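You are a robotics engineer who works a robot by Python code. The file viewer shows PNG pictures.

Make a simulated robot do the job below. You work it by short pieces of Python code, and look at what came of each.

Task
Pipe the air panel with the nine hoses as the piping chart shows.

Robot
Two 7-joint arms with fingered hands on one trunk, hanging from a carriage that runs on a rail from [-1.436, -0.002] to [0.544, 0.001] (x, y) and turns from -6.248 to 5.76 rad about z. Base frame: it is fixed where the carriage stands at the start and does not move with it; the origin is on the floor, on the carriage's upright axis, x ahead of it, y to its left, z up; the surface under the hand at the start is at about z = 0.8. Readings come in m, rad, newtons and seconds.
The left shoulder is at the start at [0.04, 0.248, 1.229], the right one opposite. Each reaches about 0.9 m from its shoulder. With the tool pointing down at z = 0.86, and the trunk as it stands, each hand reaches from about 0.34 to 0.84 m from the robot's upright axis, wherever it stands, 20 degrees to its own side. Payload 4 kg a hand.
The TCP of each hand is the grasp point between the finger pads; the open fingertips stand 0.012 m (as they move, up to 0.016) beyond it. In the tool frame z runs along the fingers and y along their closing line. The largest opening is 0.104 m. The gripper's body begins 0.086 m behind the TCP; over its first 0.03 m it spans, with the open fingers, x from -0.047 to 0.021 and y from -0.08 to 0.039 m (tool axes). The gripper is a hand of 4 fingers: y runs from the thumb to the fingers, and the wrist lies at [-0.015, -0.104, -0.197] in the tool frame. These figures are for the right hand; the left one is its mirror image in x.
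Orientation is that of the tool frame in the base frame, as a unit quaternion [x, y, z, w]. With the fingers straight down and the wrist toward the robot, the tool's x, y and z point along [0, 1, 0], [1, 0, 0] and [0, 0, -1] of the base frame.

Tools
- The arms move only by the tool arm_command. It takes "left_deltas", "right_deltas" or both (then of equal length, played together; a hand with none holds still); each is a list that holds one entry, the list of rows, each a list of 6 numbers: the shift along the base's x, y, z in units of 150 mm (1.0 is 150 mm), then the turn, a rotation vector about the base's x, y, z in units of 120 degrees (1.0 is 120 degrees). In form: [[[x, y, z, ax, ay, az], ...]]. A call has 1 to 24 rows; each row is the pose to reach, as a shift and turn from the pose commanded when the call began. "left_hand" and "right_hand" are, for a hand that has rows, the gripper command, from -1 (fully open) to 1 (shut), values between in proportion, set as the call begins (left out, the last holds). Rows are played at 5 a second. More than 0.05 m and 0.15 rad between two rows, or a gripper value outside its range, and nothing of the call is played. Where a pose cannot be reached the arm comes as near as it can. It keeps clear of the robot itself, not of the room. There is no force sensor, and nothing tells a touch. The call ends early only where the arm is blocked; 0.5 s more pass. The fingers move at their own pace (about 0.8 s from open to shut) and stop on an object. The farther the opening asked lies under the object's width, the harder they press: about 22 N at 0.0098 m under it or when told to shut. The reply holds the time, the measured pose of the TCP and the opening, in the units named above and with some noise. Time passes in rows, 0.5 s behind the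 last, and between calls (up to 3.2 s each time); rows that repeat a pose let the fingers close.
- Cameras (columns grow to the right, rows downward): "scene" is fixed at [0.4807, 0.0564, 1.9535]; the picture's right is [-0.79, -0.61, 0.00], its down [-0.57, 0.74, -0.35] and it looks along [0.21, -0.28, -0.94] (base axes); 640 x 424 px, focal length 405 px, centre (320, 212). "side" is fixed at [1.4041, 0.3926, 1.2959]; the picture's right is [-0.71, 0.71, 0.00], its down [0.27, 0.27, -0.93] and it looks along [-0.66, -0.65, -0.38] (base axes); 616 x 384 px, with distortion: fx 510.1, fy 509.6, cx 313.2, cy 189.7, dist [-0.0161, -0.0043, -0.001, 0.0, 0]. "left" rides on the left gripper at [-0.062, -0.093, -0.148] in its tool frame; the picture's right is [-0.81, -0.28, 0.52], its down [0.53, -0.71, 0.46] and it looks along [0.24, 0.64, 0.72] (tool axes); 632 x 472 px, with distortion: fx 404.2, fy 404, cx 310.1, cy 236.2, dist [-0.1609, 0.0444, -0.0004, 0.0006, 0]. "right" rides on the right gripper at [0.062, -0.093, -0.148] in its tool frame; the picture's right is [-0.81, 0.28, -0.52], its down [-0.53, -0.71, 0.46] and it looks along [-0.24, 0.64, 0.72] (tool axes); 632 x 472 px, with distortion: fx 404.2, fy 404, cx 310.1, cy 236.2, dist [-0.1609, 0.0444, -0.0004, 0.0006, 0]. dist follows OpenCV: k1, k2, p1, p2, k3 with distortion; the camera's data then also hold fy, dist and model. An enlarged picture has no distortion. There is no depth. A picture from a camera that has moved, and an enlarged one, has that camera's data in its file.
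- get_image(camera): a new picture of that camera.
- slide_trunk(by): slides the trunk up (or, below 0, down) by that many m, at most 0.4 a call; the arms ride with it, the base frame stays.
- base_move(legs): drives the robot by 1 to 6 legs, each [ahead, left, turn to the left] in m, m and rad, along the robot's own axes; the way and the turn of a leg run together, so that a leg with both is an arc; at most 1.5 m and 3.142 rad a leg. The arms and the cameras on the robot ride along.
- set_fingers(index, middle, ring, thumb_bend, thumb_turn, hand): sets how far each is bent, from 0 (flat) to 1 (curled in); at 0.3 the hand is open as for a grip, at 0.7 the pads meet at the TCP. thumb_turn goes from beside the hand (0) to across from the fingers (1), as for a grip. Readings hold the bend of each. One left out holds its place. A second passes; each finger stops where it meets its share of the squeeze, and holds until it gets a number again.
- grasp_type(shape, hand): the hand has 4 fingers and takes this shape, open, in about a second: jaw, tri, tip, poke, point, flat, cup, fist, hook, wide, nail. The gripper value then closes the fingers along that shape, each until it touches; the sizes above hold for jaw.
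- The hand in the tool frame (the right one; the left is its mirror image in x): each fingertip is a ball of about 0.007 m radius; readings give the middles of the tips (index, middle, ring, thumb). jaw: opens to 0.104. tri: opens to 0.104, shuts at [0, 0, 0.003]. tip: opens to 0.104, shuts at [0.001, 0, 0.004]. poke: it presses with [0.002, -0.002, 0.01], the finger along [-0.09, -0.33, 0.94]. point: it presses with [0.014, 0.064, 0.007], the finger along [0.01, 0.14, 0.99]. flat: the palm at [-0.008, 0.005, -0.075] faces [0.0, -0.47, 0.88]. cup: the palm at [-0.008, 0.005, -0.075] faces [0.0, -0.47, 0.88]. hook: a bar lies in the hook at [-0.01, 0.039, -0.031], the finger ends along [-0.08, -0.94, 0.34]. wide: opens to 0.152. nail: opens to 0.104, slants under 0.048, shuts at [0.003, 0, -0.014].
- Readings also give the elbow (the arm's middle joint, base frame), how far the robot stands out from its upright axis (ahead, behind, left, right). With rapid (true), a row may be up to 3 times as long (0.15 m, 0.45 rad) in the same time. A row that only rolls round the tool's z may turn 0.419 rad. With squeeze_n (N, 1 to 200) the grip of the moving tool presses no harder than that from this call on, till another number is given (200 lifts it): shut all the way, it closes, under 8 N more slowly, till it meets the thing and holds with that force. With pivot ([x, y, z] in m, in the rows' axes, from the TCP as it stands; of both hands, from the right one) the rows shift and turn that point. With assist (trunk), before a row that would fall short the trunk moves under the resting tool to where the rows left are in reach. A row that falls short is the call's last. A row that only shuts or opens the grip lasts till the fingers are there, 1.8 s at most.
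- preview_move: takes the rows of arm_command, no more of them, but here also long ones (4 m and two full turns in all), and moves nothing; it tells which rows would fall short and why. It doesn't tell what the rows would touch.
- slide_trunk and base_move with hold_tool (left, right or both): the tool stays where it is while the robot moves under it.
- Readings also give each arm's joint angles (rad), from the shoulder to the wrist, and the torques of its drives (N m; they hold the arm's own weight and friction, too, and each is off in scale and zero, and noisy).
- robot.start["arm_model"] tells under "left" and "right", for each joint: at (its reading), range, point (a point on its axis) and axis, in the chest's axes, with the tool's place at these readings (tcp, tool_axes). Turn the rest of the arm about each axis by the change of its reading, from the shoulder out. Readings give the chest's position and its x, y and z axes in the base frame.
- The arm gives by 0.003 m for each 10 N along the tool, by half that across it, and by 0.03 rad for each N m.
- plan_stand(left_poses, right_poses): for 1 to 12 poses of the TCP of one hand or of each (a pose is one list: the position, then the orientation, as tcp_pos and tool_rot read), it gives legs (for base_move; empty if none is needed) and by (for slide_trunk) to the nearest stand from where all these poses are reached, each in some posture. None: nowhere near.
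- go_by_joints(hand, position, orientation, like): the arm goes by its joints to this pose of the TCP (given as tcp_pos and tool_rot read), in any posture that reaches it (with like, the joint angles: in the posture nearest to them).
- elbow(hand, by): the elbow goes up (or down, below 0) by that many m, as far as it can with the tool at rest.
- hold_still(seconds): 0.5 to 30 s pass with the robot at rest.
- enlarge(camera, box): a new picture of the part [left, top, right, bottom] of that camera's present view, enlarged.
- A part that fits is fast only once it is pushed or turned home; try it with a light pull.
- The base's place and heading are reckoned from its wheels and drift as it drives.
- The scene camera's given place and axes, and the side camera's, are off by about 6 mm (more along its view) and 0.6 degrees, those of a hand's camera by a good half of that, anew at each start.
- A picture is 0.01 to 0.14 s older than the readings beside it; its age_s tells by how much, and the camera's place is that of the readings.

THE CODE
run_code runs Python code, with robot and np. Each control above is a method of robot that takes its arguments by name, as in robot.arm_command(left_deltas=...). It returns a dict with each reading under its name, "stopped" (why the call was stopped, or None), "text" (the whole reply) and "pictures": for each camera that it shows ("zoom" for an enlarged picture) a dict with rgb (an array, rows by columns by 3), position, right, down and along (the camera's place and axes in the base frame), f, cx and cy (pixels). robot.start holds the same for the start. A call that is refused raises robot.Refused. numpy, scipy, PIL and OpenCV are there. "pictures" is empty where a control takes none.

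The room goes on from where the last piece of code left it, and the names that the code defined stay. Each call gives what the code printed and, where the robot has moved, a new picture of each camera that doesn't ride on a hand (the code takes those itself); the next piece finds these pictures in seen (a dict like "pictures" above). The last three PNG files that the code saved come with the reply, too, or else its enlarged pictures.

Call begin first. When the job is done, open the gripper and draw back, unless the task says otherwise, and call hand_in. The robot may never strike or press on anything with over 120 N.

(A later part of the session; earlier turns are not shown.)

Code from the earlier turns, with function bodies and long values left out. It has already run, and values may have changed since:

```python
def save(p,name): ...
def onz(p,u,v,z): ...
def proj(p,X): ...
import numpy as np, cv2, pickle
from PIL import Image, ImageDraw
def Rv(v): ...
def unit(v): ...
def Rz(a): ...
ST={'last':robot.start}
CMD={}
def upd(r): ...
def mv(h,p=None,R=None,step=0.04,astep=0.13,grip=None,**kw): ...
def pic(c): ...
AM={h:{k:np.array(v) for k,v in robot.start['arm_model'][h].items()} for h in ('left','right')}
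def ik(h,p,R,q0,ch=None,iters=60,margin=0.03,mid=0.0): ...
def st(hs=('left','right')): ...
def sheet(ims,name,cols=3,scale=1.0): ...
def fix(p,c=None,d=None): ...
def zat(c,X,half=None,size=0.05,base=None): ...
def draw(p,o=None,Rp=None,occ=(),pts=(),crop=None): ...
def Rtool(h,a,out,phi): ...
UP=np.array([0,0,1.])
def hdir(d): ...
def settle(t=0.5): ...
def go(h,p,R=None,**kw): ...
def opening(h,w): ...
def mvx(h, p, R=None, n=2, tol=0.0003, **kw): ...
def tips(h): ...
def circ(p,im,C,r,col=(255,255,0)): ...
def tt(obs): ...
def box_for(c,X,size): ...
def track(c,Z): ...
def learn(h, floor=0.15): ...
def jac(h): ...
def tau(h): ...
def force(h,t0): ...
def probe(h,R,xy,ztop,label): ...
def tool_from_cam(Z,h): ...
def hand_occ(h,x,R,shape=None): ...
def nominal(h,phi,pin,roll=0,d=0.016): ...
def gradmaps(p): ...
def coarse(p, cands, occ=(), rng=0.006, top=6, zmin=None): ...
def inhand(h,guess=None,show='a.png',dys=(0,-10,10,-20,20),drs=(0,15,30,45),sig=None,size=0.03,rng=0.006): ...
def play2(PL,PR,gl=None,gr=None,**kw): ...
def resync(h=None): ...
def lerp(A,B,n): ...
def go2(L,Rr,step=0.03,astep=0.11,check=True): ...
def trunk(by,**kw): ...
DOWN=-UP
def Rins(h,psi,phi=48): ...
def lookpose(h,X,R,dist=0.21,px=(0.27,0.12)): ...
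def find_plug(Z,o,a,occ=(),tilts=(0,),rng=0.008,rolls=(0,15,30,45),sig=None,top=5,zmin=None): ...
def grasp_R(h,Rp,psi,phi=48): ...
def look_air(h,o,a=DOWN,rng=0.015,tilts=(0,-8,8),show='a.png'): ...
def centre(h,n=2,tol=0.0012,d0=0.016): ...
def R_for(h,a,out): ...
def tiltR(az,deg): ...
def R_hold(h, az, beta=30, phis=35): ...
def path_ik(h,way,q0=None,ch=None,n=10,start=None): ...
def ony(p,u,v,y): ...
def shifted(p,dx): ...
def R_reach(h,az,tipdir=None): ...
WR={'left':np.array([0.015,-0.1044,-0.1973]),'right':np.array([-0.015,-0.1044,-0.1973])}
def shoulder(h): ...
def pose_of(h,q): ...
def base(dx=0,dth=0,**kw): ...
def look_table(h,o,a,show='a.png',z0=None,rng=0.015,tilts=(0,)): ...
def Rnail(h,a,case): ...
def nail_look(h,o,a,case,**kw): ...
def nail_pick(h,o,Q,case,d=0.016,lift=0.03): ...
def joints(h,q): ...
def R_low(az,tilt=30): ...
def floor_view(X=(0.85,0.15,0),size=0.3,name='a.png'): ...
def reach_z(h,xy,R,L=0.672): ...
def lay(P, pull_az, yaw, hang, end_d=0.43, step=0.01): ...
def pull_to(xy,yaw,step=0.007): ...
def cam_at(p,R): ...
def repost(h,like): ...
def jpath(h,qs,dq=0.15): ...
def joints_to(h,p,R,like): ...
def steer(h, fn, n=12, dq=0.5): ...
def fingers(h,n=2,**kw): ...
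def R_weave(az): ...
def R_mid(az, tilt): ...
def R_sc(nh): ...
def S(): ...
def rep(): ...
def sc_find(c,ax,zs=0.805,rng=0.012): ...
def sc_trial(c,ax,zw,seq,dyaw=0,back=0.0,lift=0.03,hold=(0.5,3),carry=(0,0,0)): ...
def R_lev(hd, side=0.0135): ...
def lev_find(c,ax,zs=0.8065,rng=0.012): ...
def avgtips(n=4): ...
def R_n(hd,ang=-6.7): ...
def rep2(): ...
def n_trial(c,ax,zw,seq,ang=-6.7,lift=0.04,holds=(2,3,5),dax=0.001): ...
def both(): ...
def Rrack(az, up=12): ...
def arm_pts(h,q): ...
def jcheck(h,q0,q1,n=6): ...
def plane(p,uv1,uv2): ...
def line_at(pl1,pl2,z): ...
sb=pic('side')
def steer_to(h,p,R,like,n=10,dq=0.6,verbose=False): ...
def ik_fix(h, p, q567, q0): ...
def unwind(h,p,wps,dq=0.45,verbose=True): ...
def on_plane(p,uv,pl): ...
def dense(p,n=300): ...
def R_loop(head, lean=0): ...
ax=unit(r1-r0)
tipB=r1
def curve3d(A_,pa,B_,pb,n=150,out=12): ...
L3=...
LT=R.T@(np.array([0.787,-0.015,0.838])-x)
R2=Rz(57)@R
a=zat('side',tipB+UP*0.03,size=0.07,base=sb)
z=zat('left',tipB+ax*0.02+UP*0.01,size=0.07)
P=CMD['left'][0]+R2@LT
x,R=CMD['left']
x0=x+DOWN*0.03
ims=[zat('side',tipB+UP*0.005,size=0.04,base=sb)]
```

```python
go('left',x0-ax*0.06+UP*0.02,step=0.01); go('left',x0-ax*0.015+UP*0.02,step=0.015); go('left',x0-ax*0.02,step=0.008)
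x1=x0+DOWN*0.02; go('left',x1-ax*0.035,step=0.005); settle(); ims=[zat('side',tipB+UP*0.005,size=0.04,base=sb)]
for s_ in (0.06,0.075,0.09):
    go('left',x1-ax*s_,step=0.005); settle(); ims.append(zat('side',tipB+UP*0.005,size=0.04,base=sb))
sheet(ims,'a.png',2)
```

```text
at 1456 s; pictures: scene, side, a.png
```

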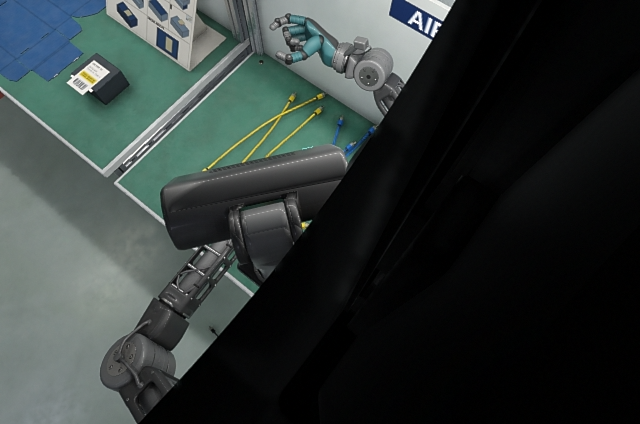

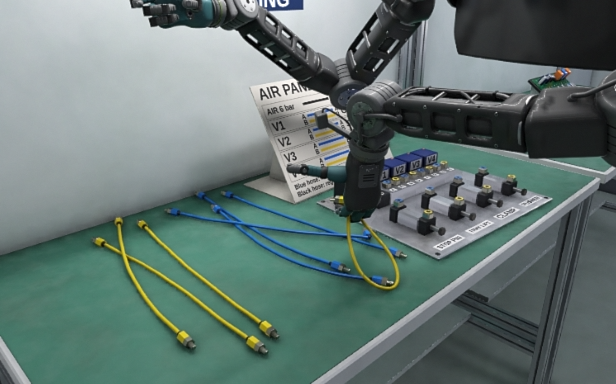

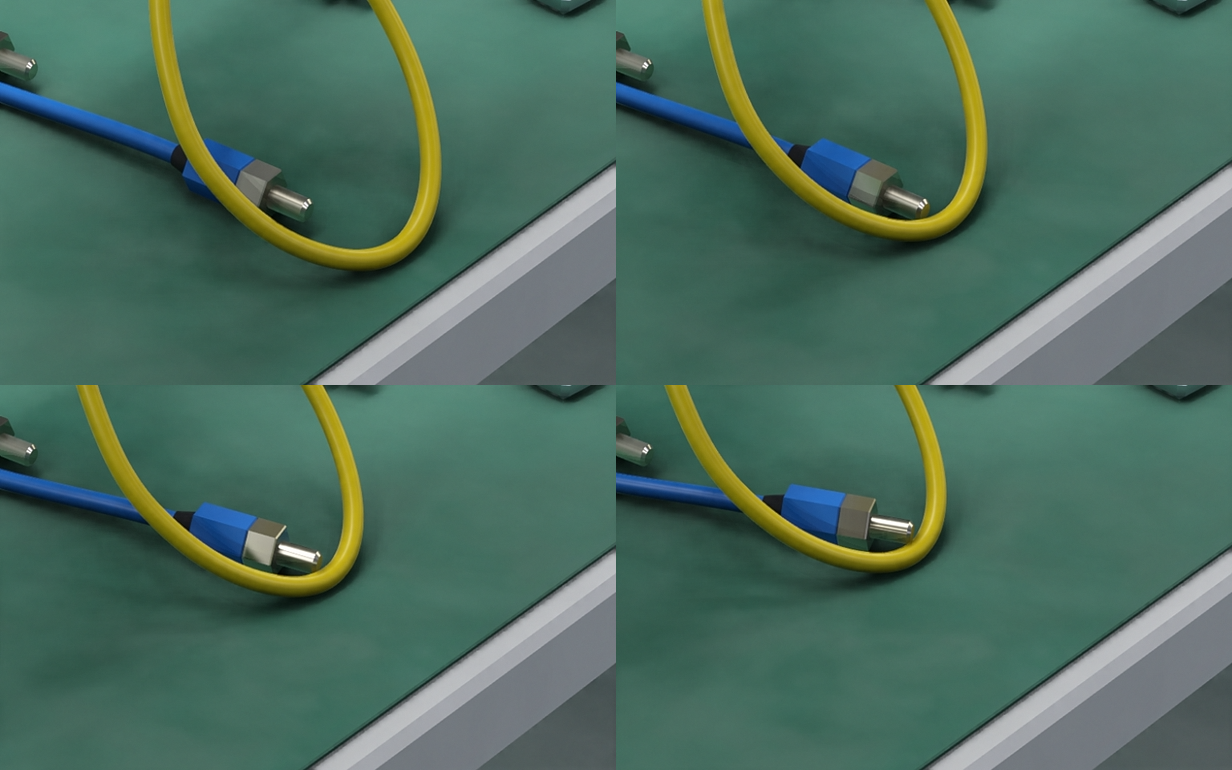

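```python
x2=CMD['left'][0]; ims=[]
for k in (1,2,3,4):
    go('left',x2-ax*0.006*k+UP*0.008*k,step=0.004); ims.append(zat('side',tipB-ax*0.035+UP*0.008,size=0.035,base=sb))
sheet(ims,'a.png',2)
```

```text
at 1460 s; pictures: scene, side, a.png
```

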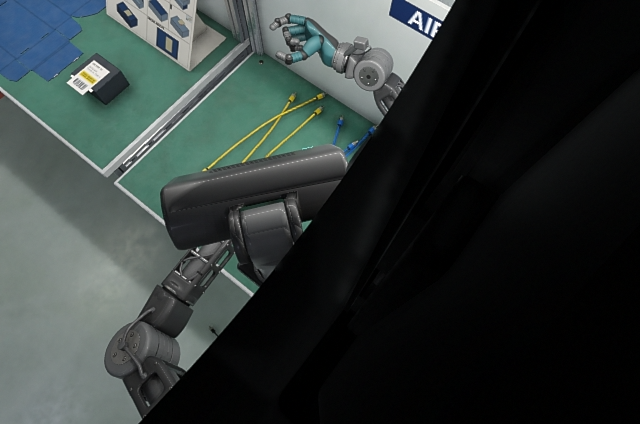

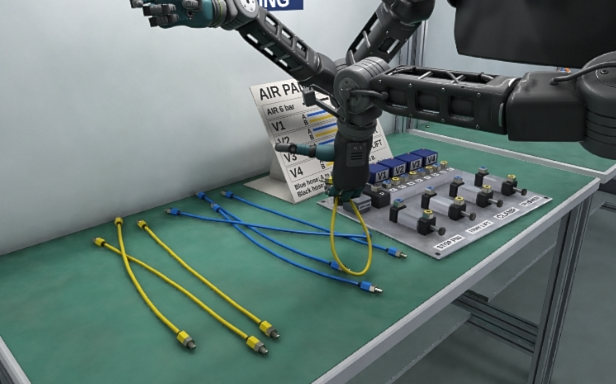

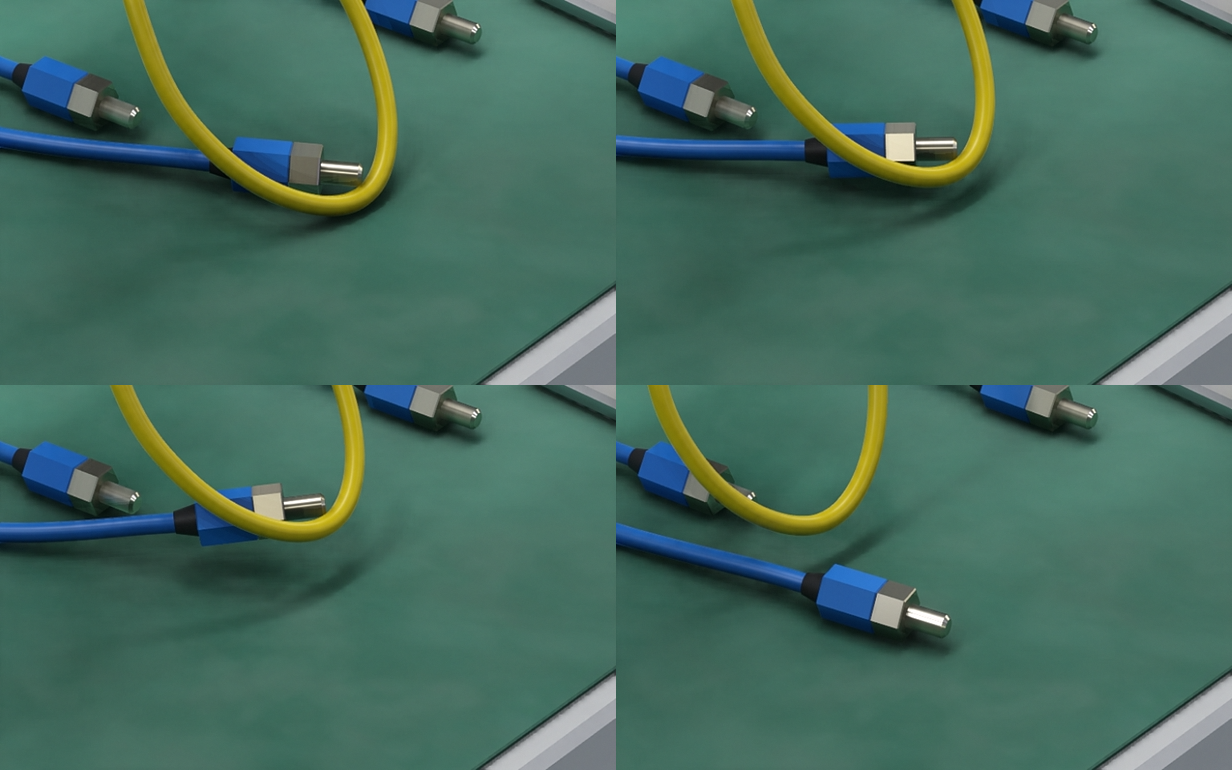

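```python
Zb=ims[3]; r0=onz(Zb,205,202,0.806); r1=onz(Zb,328,240,0.806); ax=unit(r1-r0); tipB=r1; print(tipB,ax)
x,R=CMD['left']; hd=np.degrees(np.arctan2(ax[1],ax[0])); 
off=x1-(np.array([0.784,-0.0328,0.806])+np.array([-0.099,0.9951,0])*0.0)-np.array([-0.099,0.9951,0])*0.06; print(off)   # hand offset at first contact
xc=tipB+off
go('left',x+UP*0.02,step=0.01); go('left',xc+ax*0.05+UP*0.04,step=0.015); go('left',xc+ax*0.025,step=0.006); go('left',xc-ax*0.008,step=0.005); settle()
piv=tipB-ax*0.005+ax*0.002; piv[2]=0.803
S=lambda: zat('side',tipB-ax*0.012+UP*0.006,size=0.035,base=sb)
ims=[S()]; xs=CMD['left'][0]; Rs=R; w=np.cross(ax,UP)*-1
for ang in (15,30,45,55):
    Q=Rv(np.cross(UP,ax)*np.radians(ang)); r=go('left',piv+Q@(xs-piv),Q@Rs,step=0.008,astep=0.05)
    if r is None: break
    ims.append(S())
st(['left']); sheet(ims,'a.png',2)
```

```text
[ 0.7937 -0.0546  0.806 ] [-0.2512  0.9679  0.    ]
[-0.0416 -0.1332  0.1149]
left [0.719, -0.051, 0.974] q [0.552, 0.859, -1.358, 2.007, 1.948, -0.361, 1.155] elb [0.5811, 0.4756, 1.1204] open 0.1337
base [0.4049, 0.0008, -0.01] chest [0.4068, 0.0002, 1.3156] out [0.588, 0.094, 0.545, 0.549] t 1474.2
at 1474 s; pictures: scene, side, a.png
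```

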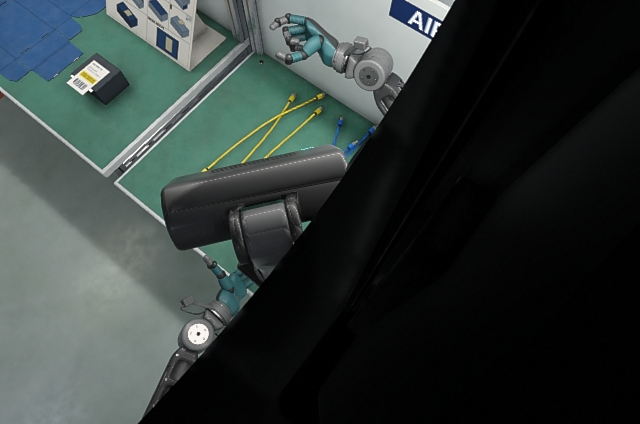

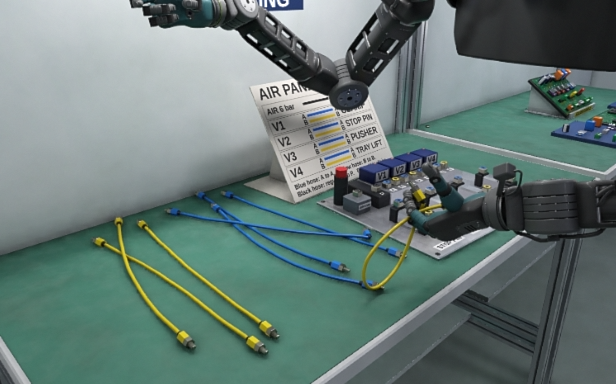

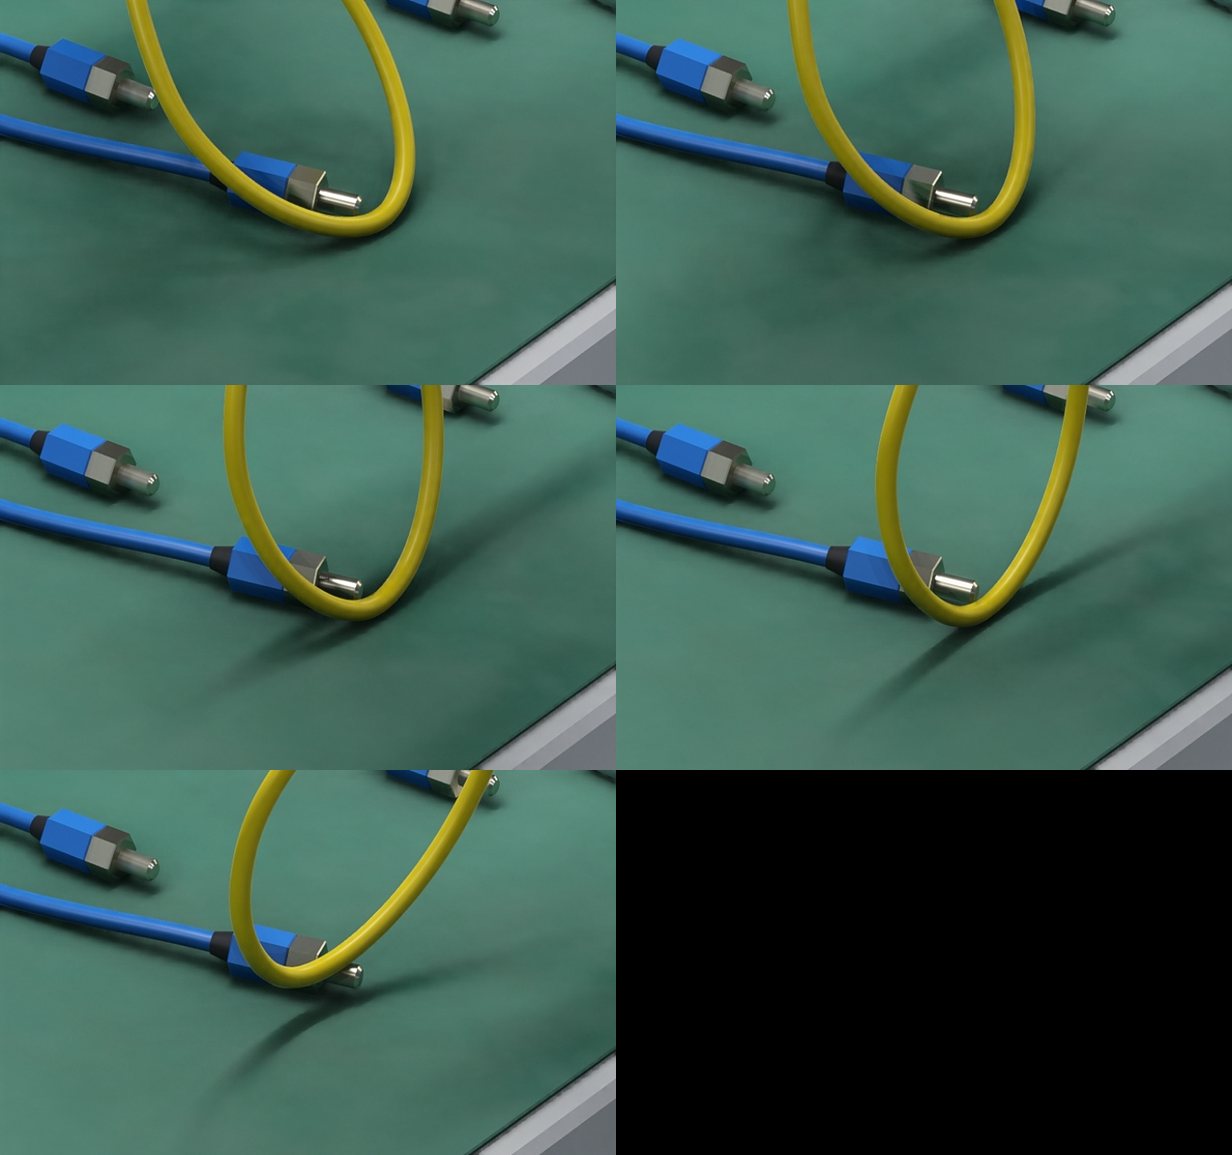

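```python
x,R=CMD['left']; go('left',x+UP*0.08+[0,0.05,0],step=0.02); go('left',[0.70,0.22,1.10],Rz(-40)@Rv(np.cross(UP,ax)*np.radians(-35))@R); st(['left'])
upd(robot.grasp_type(shape='jaw',hand='right')); Wr=WR['right']
fingers('right',3,index=0.08,middle=0.18,ring=0.85,thumb_bend=0.1)
def avgtips(h,n=4):
    T=[]
    for i in range(n):
        x,R=CMD[h]; mv(h,x+UP*0.003*(1 if i%2==0 else -1)); T.append(ST['last'][h+'_fingertips'])
    return np.mean(T,0)
TV=avgtips('right',6); print(TV,np.linalg.norm(TV[:2]-Wr,axis=1),np.linalg.norm(TV[0]-TV[1]))
VC=(TV[0]+TV[1])/2; GV=unit(TV[0]*0.8+TV[1]*0.2-Wr); nV=np.cross(GV,TV[0]-TV[1]); nV=unit(nV)*np.sign(-nV[1])
print('h',0.275-(TV[:2]-Wr)@GV)
def R_V(head):
    w=hdir(head); return np.c_[DOWN,w,np.cross(DOWN,w)]@np.c_[GV,nV,np.cross(GV,nV)].T
b=zat('side',[1.0,-0.11,0.81],size=0.05,base=sb); save(b,'b.png')
R=R_V(259); p=np.array([1.0,-0.07,0.86])-R@VC; qt,e=ik('right',p,R,[1.3,1.0,-1.5,1.3,1.2,-1.3,2.3]); print(np.round(qt,2),e); jcheck('right',ST['last']['right_joint angles'],qt)
```

```text
left [0.7018, 0.2216, 1.1024] q [0.983, 1.318, -1.108, 2.112, 2.039, -1.58, 1.084] elb [0.5481, 0.5576, 1.269] open 0.1338
base [0.4049, 0.0008, -0.01] chest [0.4063, 0.0005, 1.3172] out [0.588, 0.094, 0.63, 0.549] t 1478.4
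[[ 0.0102  0.0884 -0.0156]
 [-0.0105  0.0801 -0.0009]
 [-0.0227 -0.0161 -0.0324]
 [-0.0004 -0.075  -0.0048]] [0.2661 0.2695] 0.02670712555771504
h [0.0089 0.0063]
[ 1.68 -0.37  2.54  1.23 -1.49 -0.84  2.97] 0.16972884686843132
[ 0.95 -0.41  1.26] elb [ 0.45 -0.45  1.06] wr [ 0.74 -0.49  1.25]
[ 0.88 -0.7   1.37] elb [ 0.54 -0.41  1.05] wr [ 0.68 -0.62  1.29]
[ 0.74 -0.88  1.23] elb [ 0.63 -0.35  1.07] wr [ 0.63 -0.68  1.21]
[ 0.75 -0.82  0.96] elb [ 0.71 -0.29  1.13] wr [ 0.69 -0.64  1.08]
[ 0.92 -0.56  0.81] elb [ 0.76 -0.22  1.22] wr [ 0.84 -0.49  1.01]
[ 1.05 -0.23  0.88] elb [ 0.75 -0.15  1.33] wr [ 0.98 -0.27  1.08]
at 1486 s; pictures: scene, side, b.png
```

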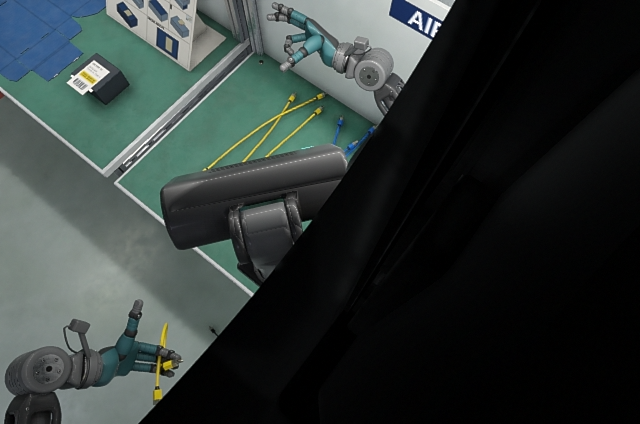

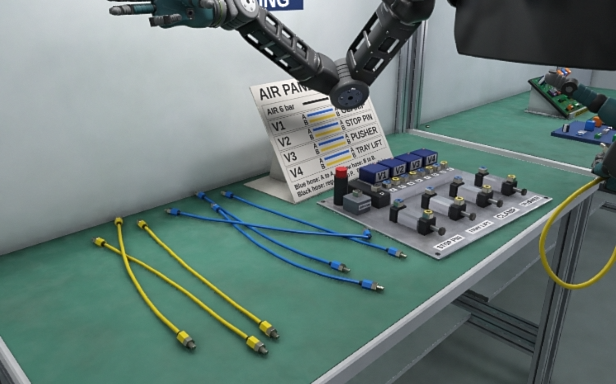

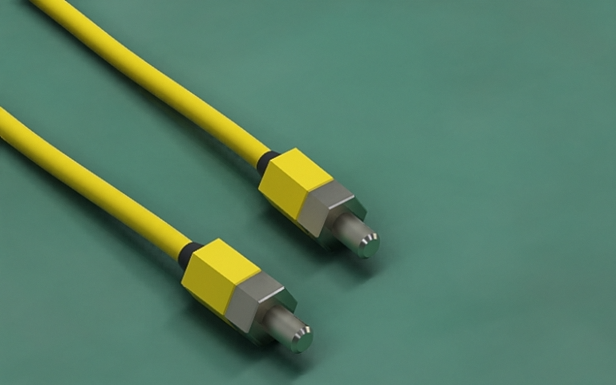

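```python
fingers('left',1,index=0.75,middle=0.75,ring=0.75)
def ik_all(h,p,R,n=24,seed=0):
    rg=np.random.default_rng(seed); lo,hi=AM[h]['range'].T; out=[]; qn=np.array(ST['last'][h+'_joint angles'])
    seeds=[qn]+[np.array([rg.uniform(0,1.5),rg.uniform(0.1,1.3),rg.uniform(-1.7,0.2),rg.uniform(1,2),rg.uniform(-2,2),rg.uniform(-1.4,0.8),rg.uniform(-2.3,2.3)]) for i in range(n)]
    for q0 in seeds:
        q,e=ik(h,p,R,q0,iters=50)
        if e<0.002: out.append((float(np.minimum(q-lo,hi-q).min()),q))
    out.sort(key=lambda t:-min(t[0],0.5)+0.05*np.abs(t[1]-qn).sum()); return out
for m_,q in ik_all('right',p,R)[:6]: print(round(m_,2),np.round(q,2),*arm_pts('right',q))
```

```text
0.61 [ 1.17  0.27 -1.45  1.11  1.04 -1.39 -1.16] [ 0.74 -0.31  1.19] [ 0.99 -0.07  1.13]
0.57 [ 1.11  0.26 -1.34  1.11  0.95 -1.44 -1.19] [ 0.73 -0.3   1.18] [ 0.99 -0.07  1.13]
0.66 [ 1.37  0.26 -1.8   1.11  1.32 -1.23 -1.09] [ 0.76 -0.3   1.25] [ 0.99 -0.07  1.13]
0.46 [ 0.96  0.21 -1.08  1.11  0.72 -1.55 -1.29] [ 0.72 -0.29  1.14] [ 0.99 -0.07  1.13]
0.46 [ 1.53  0.19 -2.11  1.11  1.6  -1.07 -1.07] [ 0.77 -0.29  1.29] [ 0.99 -0.07  1.13]
0.41 [ 0.89  0.16 -0.93  1.11  0.58 -1.59 -1.35] [ 0.71 -0.28  1.13] [ 0.99 -0.07  1.13]
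at 1487 s; pictures: scene, side
```

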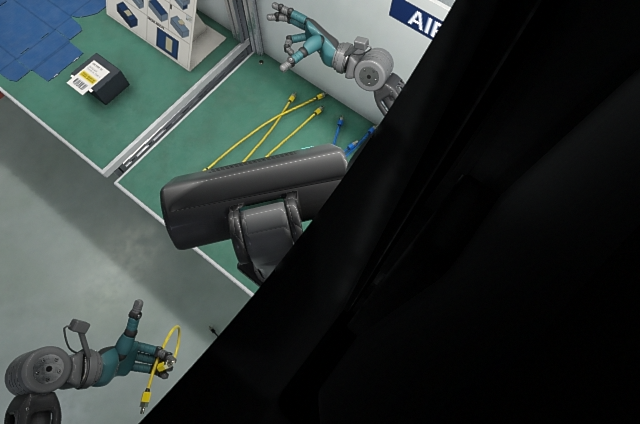

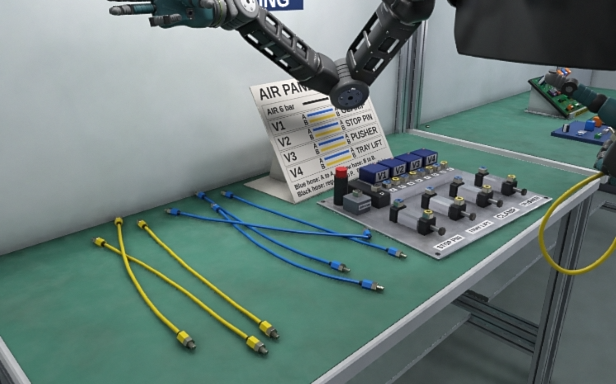

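```python
r0=onz(b,272,168,0.806); r1=onz(b,368,245,0.806); ax=unit(r1-r0); o=r1-ax*0.012; print(o,ax)
hd=np.degrees(np.arctan2(ax[1],ax[0])); R=R_V(hd+180); p=o+ax*0.035+UP*0.03-R@VC
qt=np.array([1.37,0.26,-1.8,1.11,1.32,-1.23,-1.09]); jcheck('right',ST['last']['right_joint angles'],ik('right',p+UP*0.06,R,qt)[0])
steer_to('right',p+UP*0.06,R,qt); go('right',p,R,step=0.02); learn('right'); settle(); st(['right'])
def find2(h,o,ax,zs=0.8065,rng=0.012,size=0.04):
    z=zat(h,o-ax*0.008,size=size); o1,Q,s=find_plug(z,o,ax,(),rng=rng)[:3]
    o2=onz(z,*proj(z,o1),zs); ax=unit(Q[:,2]*[1,1,0]); print('plug',np.round(o1,4),np.round(o2,4),'hd',round(np.degrees(np.arctan2(ax[1],ax[0]))),'score',round(s,2))
    return o2,ax,draw(z,o1,Q,pts=[tips(h)[:2]])
o,ax,im=find2('right',o,ax); Image.fromarray(im).save('a.png')
```

```text
[ 0.9993 -0.0996  0.806 ] [0.0698 0.9976 0.    ]
[ 0.95 -0.41  1.26] elb [ 0.45 -0.45  1.06] wr [ 0.74 -0.49  1.25]
[ 1.01 -0.24  1.18] elb [ 0.53 -0.42  1.06] wr [ 0.85 -0.4   1.21]
[ 1.   -0.08  1.11] elb [ 0.61 -0.39  1.08] wr [ 0.92 -0.26  1.2 ]
[0.97 0.02 1.03] elb [ 0.68 -0.36  1.12] wr [ 0.95 -0.14  1.19]
[ 0.97 -0.    0.95] elb [ 0.73 -0.33  1.19] wr [ 0.96 -0.06  1.17]
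[ 1.03 -0.12  0.95] elb [ 0.76 -0.31  1.26] wr [ 0.99 -0.06  1.16]
right [1.0358, -0.1209, 0.892] q [1.093, 0.22, -1.361, 1.033, 0.949, -1.375, -1.326] elb [0.7352, -0.2888, 1.1743] open 0.1487
base [0.4049, 0.0008, -0.01] chest [0.4061, 0.0013, 1.3146] out [0.667, 0.094, 0.63, 0.367] t 1501.7
plug [ 1.0009 -0.0959  0.8086] [ 1.0013 -0.0957  0.8065] hd 85 score 0.83
at 1502 s; pictures: scene, side, a.png
```

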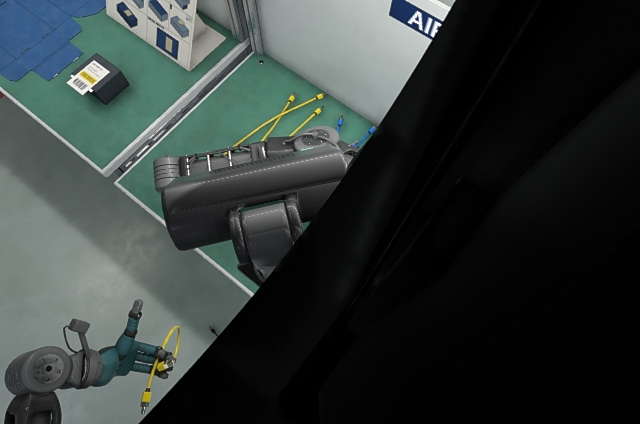

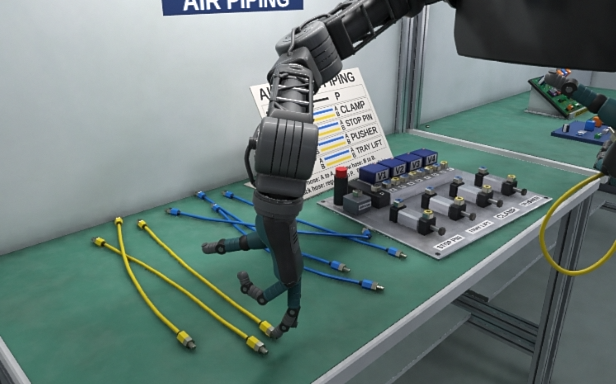

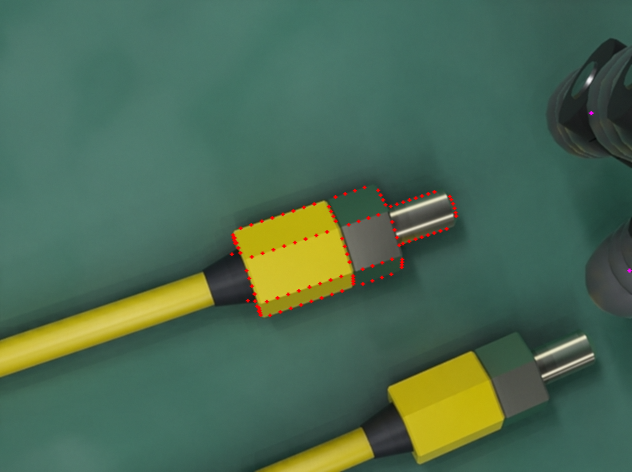

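```python
fingers('right',1,index=0.125); TV=avgtips('right',4); print(TV[:2],np.linalg.norm(TV[:2]-Wr,axis=1),np.linalg.norm(TV[0]-TV[1]))
VC=(TV[0]+TV[1])/2; GV=unit(TV[0]*0.9+TV[1]*0.1-Wr); nV=np.cross(GV,TV[0]-TV[1]); nV=unit(nV)*np.sign(-nV[1]); print('h',0.276-(TV[:2]-Wr)@GV)
hd=np.degrees(np.arctan2(ax[1],ax[0])); R=R_V(hd+180); p=o+ax*0.006-R@VC; p[2]=0.800+0.2765-(R@Wr)[2]
go('right',p+ax*0.018+UP*0.012,R,step=0.008); learn('right'); t0=tau('right'); go('right',p+ax*0.018,step=0.004); print(tips('right')[:2],force('right',t0))
go('right',p-ax*0.008,step=0.005)
S=lambda k=0: zat('side',o-ax*(0.015+k)+UP*0.01,size=0.035,base=sb); Hc=lambda: zat('right',tips('right')[:2].mean(0)-ax*0.012,size=0.035)
ims=[S(),Hc()]
go('right',p-ax*0.028+UP*0.008,step=0.006); ims+=[S(0.015),Hc()]
go('right',p-ax*0.045+UP*0.020,step=0.006); ims+=[S(0.03),Hc()]
sheet(ims,'a.png',2)
```

```text
[[ 0.0091  0.0823 -0.0113]
 [-0.0105  0.0801 -0.0009]] [0.2646 0.2695] 0.022297085011274455
h [0.0114 0.0072]
[[ 0.993  -0.0707  0.8128]
 [ 1.0162 -0.0733  0.8089]] [0.619  0.7398 2.877 ]
at 1511 s; pictures: scene, side, a.png
```

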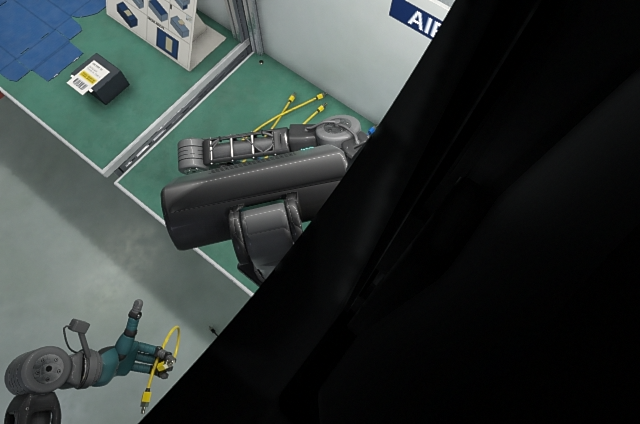

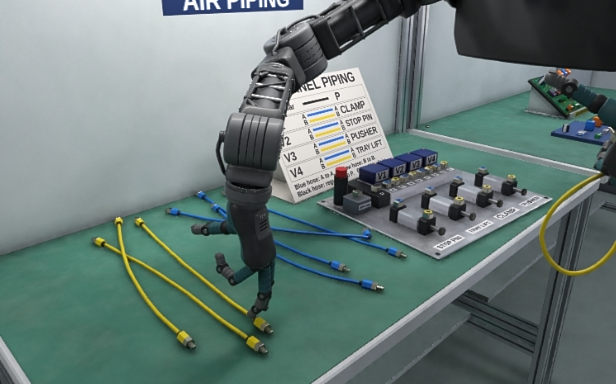

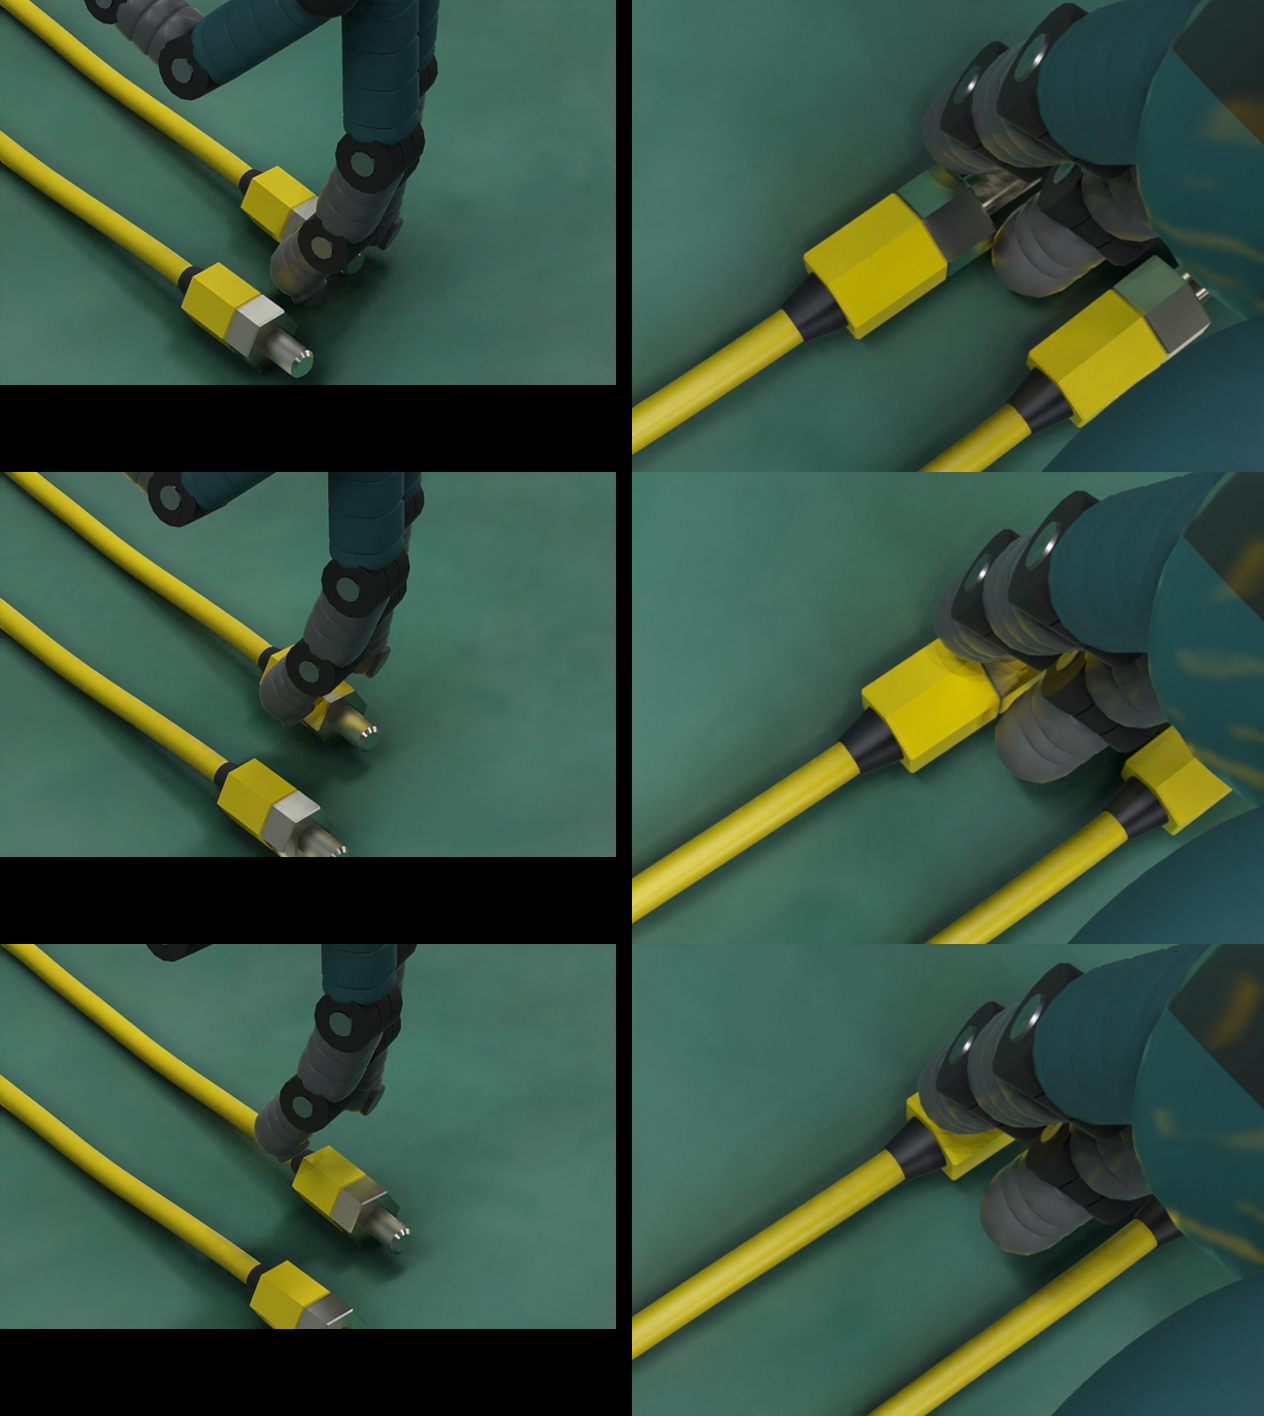

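```python
x,R=CMD['right']; go('right',x+UP*0.10,step=0.02); upd(robot.grasp_type(shape='tip',hand='right')); mv('right',grip=0.3)
qpark=np.array([1.8,0.1,-0.2,0.8,0,-0.7,0.3]); print(np.round(pose_of('right',qpark)[0],2))
qmid=np.array([1.2,0.8,-0.8,1.5,0.6,-0.8,0.3]); jcheck('right',ST['last']['right_joint angles'],qmid,4)
steer_to('right',*pose_of('right',qmid),qmid); st(['right'])
SLOT=np.array([0.02,0.031,-0.02])
R=R_mid(-30,40); p=np.array([0.82,-0.08,1.27])-R@SLOT
for m_,q in ik_all('left',p,R)[:3]: print(round(m_,2),np.round(q,2),*arm_pts('left',q))
```

```text
[ 1.18 -0.26  1.74]
[ 1.01 -0.2   0.98] elb [ 0.72 -0.37  1.2 ] wr [ 0.99 -0.13  1.2 ]
[ 1.09 -0.23  1.06] elb [ 0.71 -0.4   1.21] wr [ 1.   -0.2   1.26]
[ 1.15 -0.27  1.17] elb [ 0.7  -0.43  1.23] wr [ 0.99 -0.27  1.33]
[ 1.18 -0.32  1.31] elb [ 0.68 -0.47  1.25] wr [ 0.97 -0.33  1.39]
right [1.1756, -0.3181, 1.3115] q [1.105, 0.723, -0.627, 1.499, 0.571, -0.85, 0.183] elb [0.682, -0.449, 1.2216] open 0.0355
base [0.4049, 0.0008, -0.01] chest [0.4064, 0.0006, 1.3155] out [0.8, 0.094, 0.63, 0.531] t 1522.4
0.46 [ 2.2   0.08 -1.78  1.49  2.23 -1.54  0.79] [0.72 0.24 1.5 ] [ 0.82 -0.09  1.49]
0.47 [ 2.25  0.07 -1.83  1.49  2.29 -1.51  0.76] [0.71 0.24 1.51] [ 0.82 -0.09  1.49]
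0.45 [ 2.31  0.05 -1.9   1.49  2.36 -1.46  0.72] [0.7  0.23 1.53] [ 0.82 -0.09  1.49]
at 1522 s; pictures: scene, side
```

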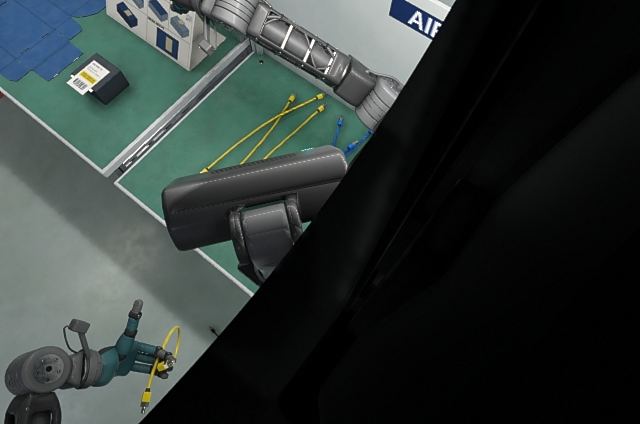

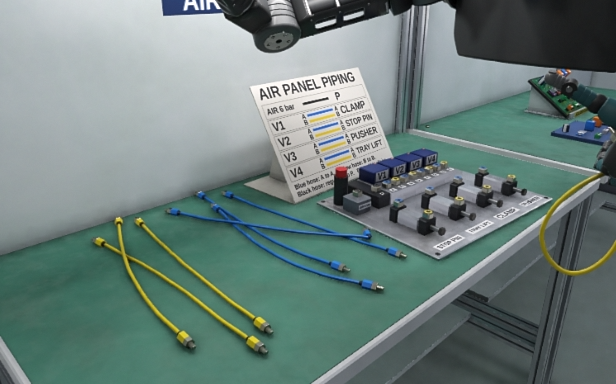

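```python
R=R_mid(15,56); p=np.array([0.86,-0.14,1.01])-R@LT
c_=ik_all('left',p,R); print([(round(m_,2),np.round(q,2)) for m_,q in c_[:2]]); jcheck('left',ST['last']['left_joint angles'],c_[0][1],4)
upd(robot.grasp_type(shape='point',hand='right')); IT=np.array(ST['last']['right_fingertips'])[0]; print(ST['last']['right_fingertips'])
Rp_=Rtool('right',UP,-hdir(50),90); pr=np.array([0.86,-0.14,1.05])-hdir(45)*0.10-Rp_@IT; print(pr)
d_=ik_all('right',pr,Rp_); print([(round(m_,2),np.round(q,2)) for m_,q in d_[:3]]); jcheck('right',ST['last']['right_joint angles'],d_[0][1],5)
```

```text
[(0.32, array([ 1.53, -0.07, -1.43,  1.34,  1.84, -1.68,  1.69])), (0.33, array([ 1.77, -0.07, -1.7 ,  1.34,  2.13, -1.48,  1.6 ]))]
[0.7  0.22 1.1 ] elb [0.55 0.56 1.27] wr [0.82 0.33 1.26]
[0.77 0.1  1.11] elb [0.67 0.47 1.23] wr [0.9  0.21 1.27]
[ 0.79 -0.04  1.14] elb [0.75 0.34 1.26] wr [0.92 0.03 1.31]
[ 0.75 -0.18  1.15] elb [0.77 0.19 1.31] wr [ 0.85 -0.15  1.35]
[[0.0145, 0.0646, -0.0014], [-0.009, -0.008, -0.0526], [-0.0247, -0.0108, -0.0565], [0.0182, 0.0326, -0.0269]]
[ 0.7407 -0.1681  1.0355]
[(0.13, array([-0.95,  0.49, -0.15,  2.38,  1.  ,  0.3 ,  0.75])), (0.13, array([-0.56,  1.13, -0.66,  2.38,  1.58,  0.92,  0.45])), (0.13, array([-0.11,  1.26, -1.14,  2.38,  1.68,  1.12,  0.46]))]
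[ 1.18 -0.32  1.31] elb [ 0.68 -0.45  1.22] wr [ 0.97 -0.34  1.4 ]
[ 1.1  -0.19  1.13] elb [ 0.61 -0.44  1.11] wr [ 0.92 -0.29  1.21]
[ 0.97 -0.12  1.04] elb [ 0.49 -0.42  1.05] wr [ 0.81 -0.26  1.08]
[ 0.84 -0.12  1.02] elb [ 0.35 -0.41  1.05] wr [ 0.67 -0.25  1.02]
[ 0.74 -0.17  1.04] elb [ 0.23 -0.4   1.12] wr [ 0.53 -0.25  1.02]
at 1524 s; pictures: scene, side
```

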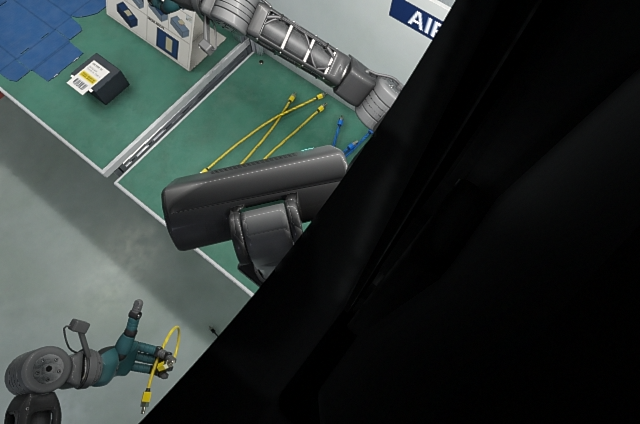

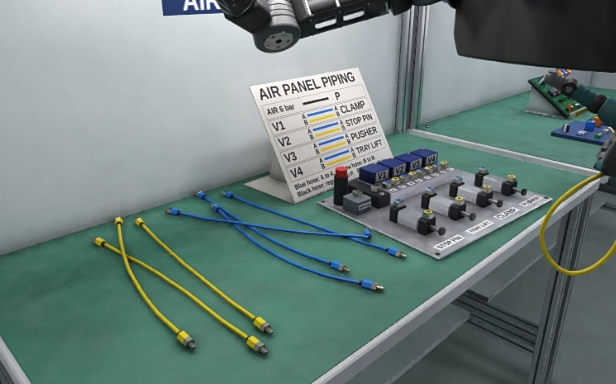

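```python
LC=np.array([0.96,-0.10,1.05]); R=R_mid(15,56); p=LC+DOWN*0.04-R@LT
pr=LC-hdir(45)*0.10-Rp_@IT+[0,-0.0,0]
d_=ik_all('right',pr,Rp_); print([(round(m_,2),np.round(q,2)) for m_,q in d_[:3]])
steer_to('right',pr+[0,-0.06,0.02],Rp_,[-0.2,0.4,0.2,2.1,1.0,-0.4,1.0])
steer_to('left',p+[0,0.04,0],R,[1.5,0.0,-1.5,1.2,1.8,-1.6,1.6]); go('left',p,R); go('right',pr,Rp_); settle(1); st()
a=zat('side',LC+UP*0.03,size=0.13,base=sb); z=fix(pic('right')); sheet([draw(a,pts=[LC,tips('right')[0]]),draw(z,pts=[LC])],'a.png',2)
```

```text
[(0.28, array([-0.31,  0.78, -0.59,  2.24,  1.85,  0.62,  0.14])), (0.28, array([-0.61,  0.05, -0.13,  2.23,  1.02, -0.11,  0.51])), (0.28, array([-0.61,  0.07, -0.14,  2.24,  0.92, -0.1 ,  0.63]))]
left [0.8551, -0.1438, 1.1509] q [1.58, -0.082, -1.477, 1.012, 1.848, -1.744, 1.379] elb [0.7677, 0.1906, 1.3201] open 0.1237
right [0.8405, -0.1261, 1.0346] q [-0.599, 0.098, -0.159, 2.232, 0.675, -0.07, 0.888] elb [0.2863, -0.2734, 1.0321] open 0.0
base [0.4049, 0.0008, -0.01] chest [0.4062, 0.0018, 1.3154] out [0.609, 0.187, 0.309, 0.332] t 1539.1
at 1539 s; pictures: scene, side, a.png
```

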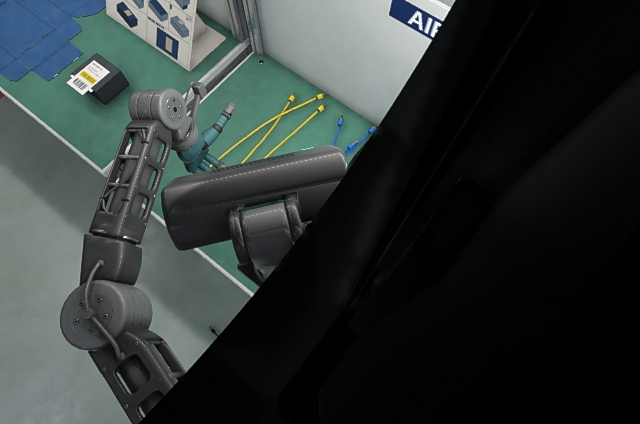

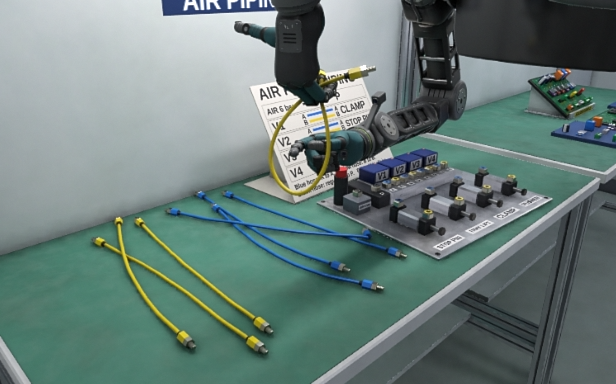

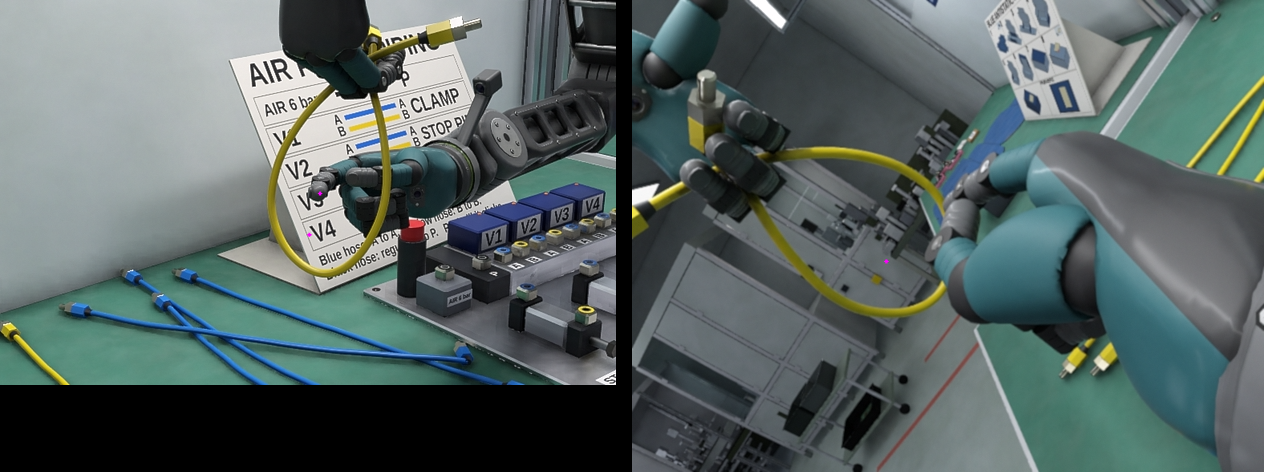

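```python
L3=curve3d(a,[(332,90),(300,120),(280,160),(272,205),(280,245),(300,267)],z,[(135,157),(175,153),(215,155),(255,165),(285,183),(308,205)],out=5); print(np.round(L3,3))
L4=curve3d(a,[(376,98),(385,140),(387,180),(380,225),(362,255),(340,270)],z,[(120,200),(145,245),(180,282),(220,306),(260,313),(295,303),(310,285)],out=5); print(np.round(L4,3))
```

```text
[[ 0.899 -0.142  1.133]
 [ 0.918 -0.152  1.114]
 [ 0.931 -0.161  1.088]
 [ 0.941 -0.161  1.059]
 [ 0.948 -0.153  1.037]]
[[ 0.89  -0.104  1.132]
 [ 0.898 -0.089  1.11 ]
 [ 0.903 -0.08   1.084]
 [ 0.906 -0.081  1.057]
 [ 0.918 -0.084  1.033]]
at 1539 s; pictures: none, as the robot has not moved
```

```python
t=tips('right')[0]; xr,Rr=CMD['right']; go('right',xr+(np.array([0.895,-0.142,1.05])-t),step=0.01); go('right',xr+(np.array([0.945,-0.110,1.045])-t),step=0.01); settle()
xl,Rl=CMD['left']; ims=[]
S=lambda: zat('side',np.array([0.915,-0.12,1.12]),size=0.12,base=sb)
ims.append(S())
for dz in (0.025,0.04,0.055):
    go('left',xl+UP*dz,step=0.008); go('right',CMD['right'][0]+DOWN*0.007,step=0.004); ims.append(S())
sheet(ims,'a.png',2)
```

```text
at 1548 s; pictures: scene, side, a.png
```

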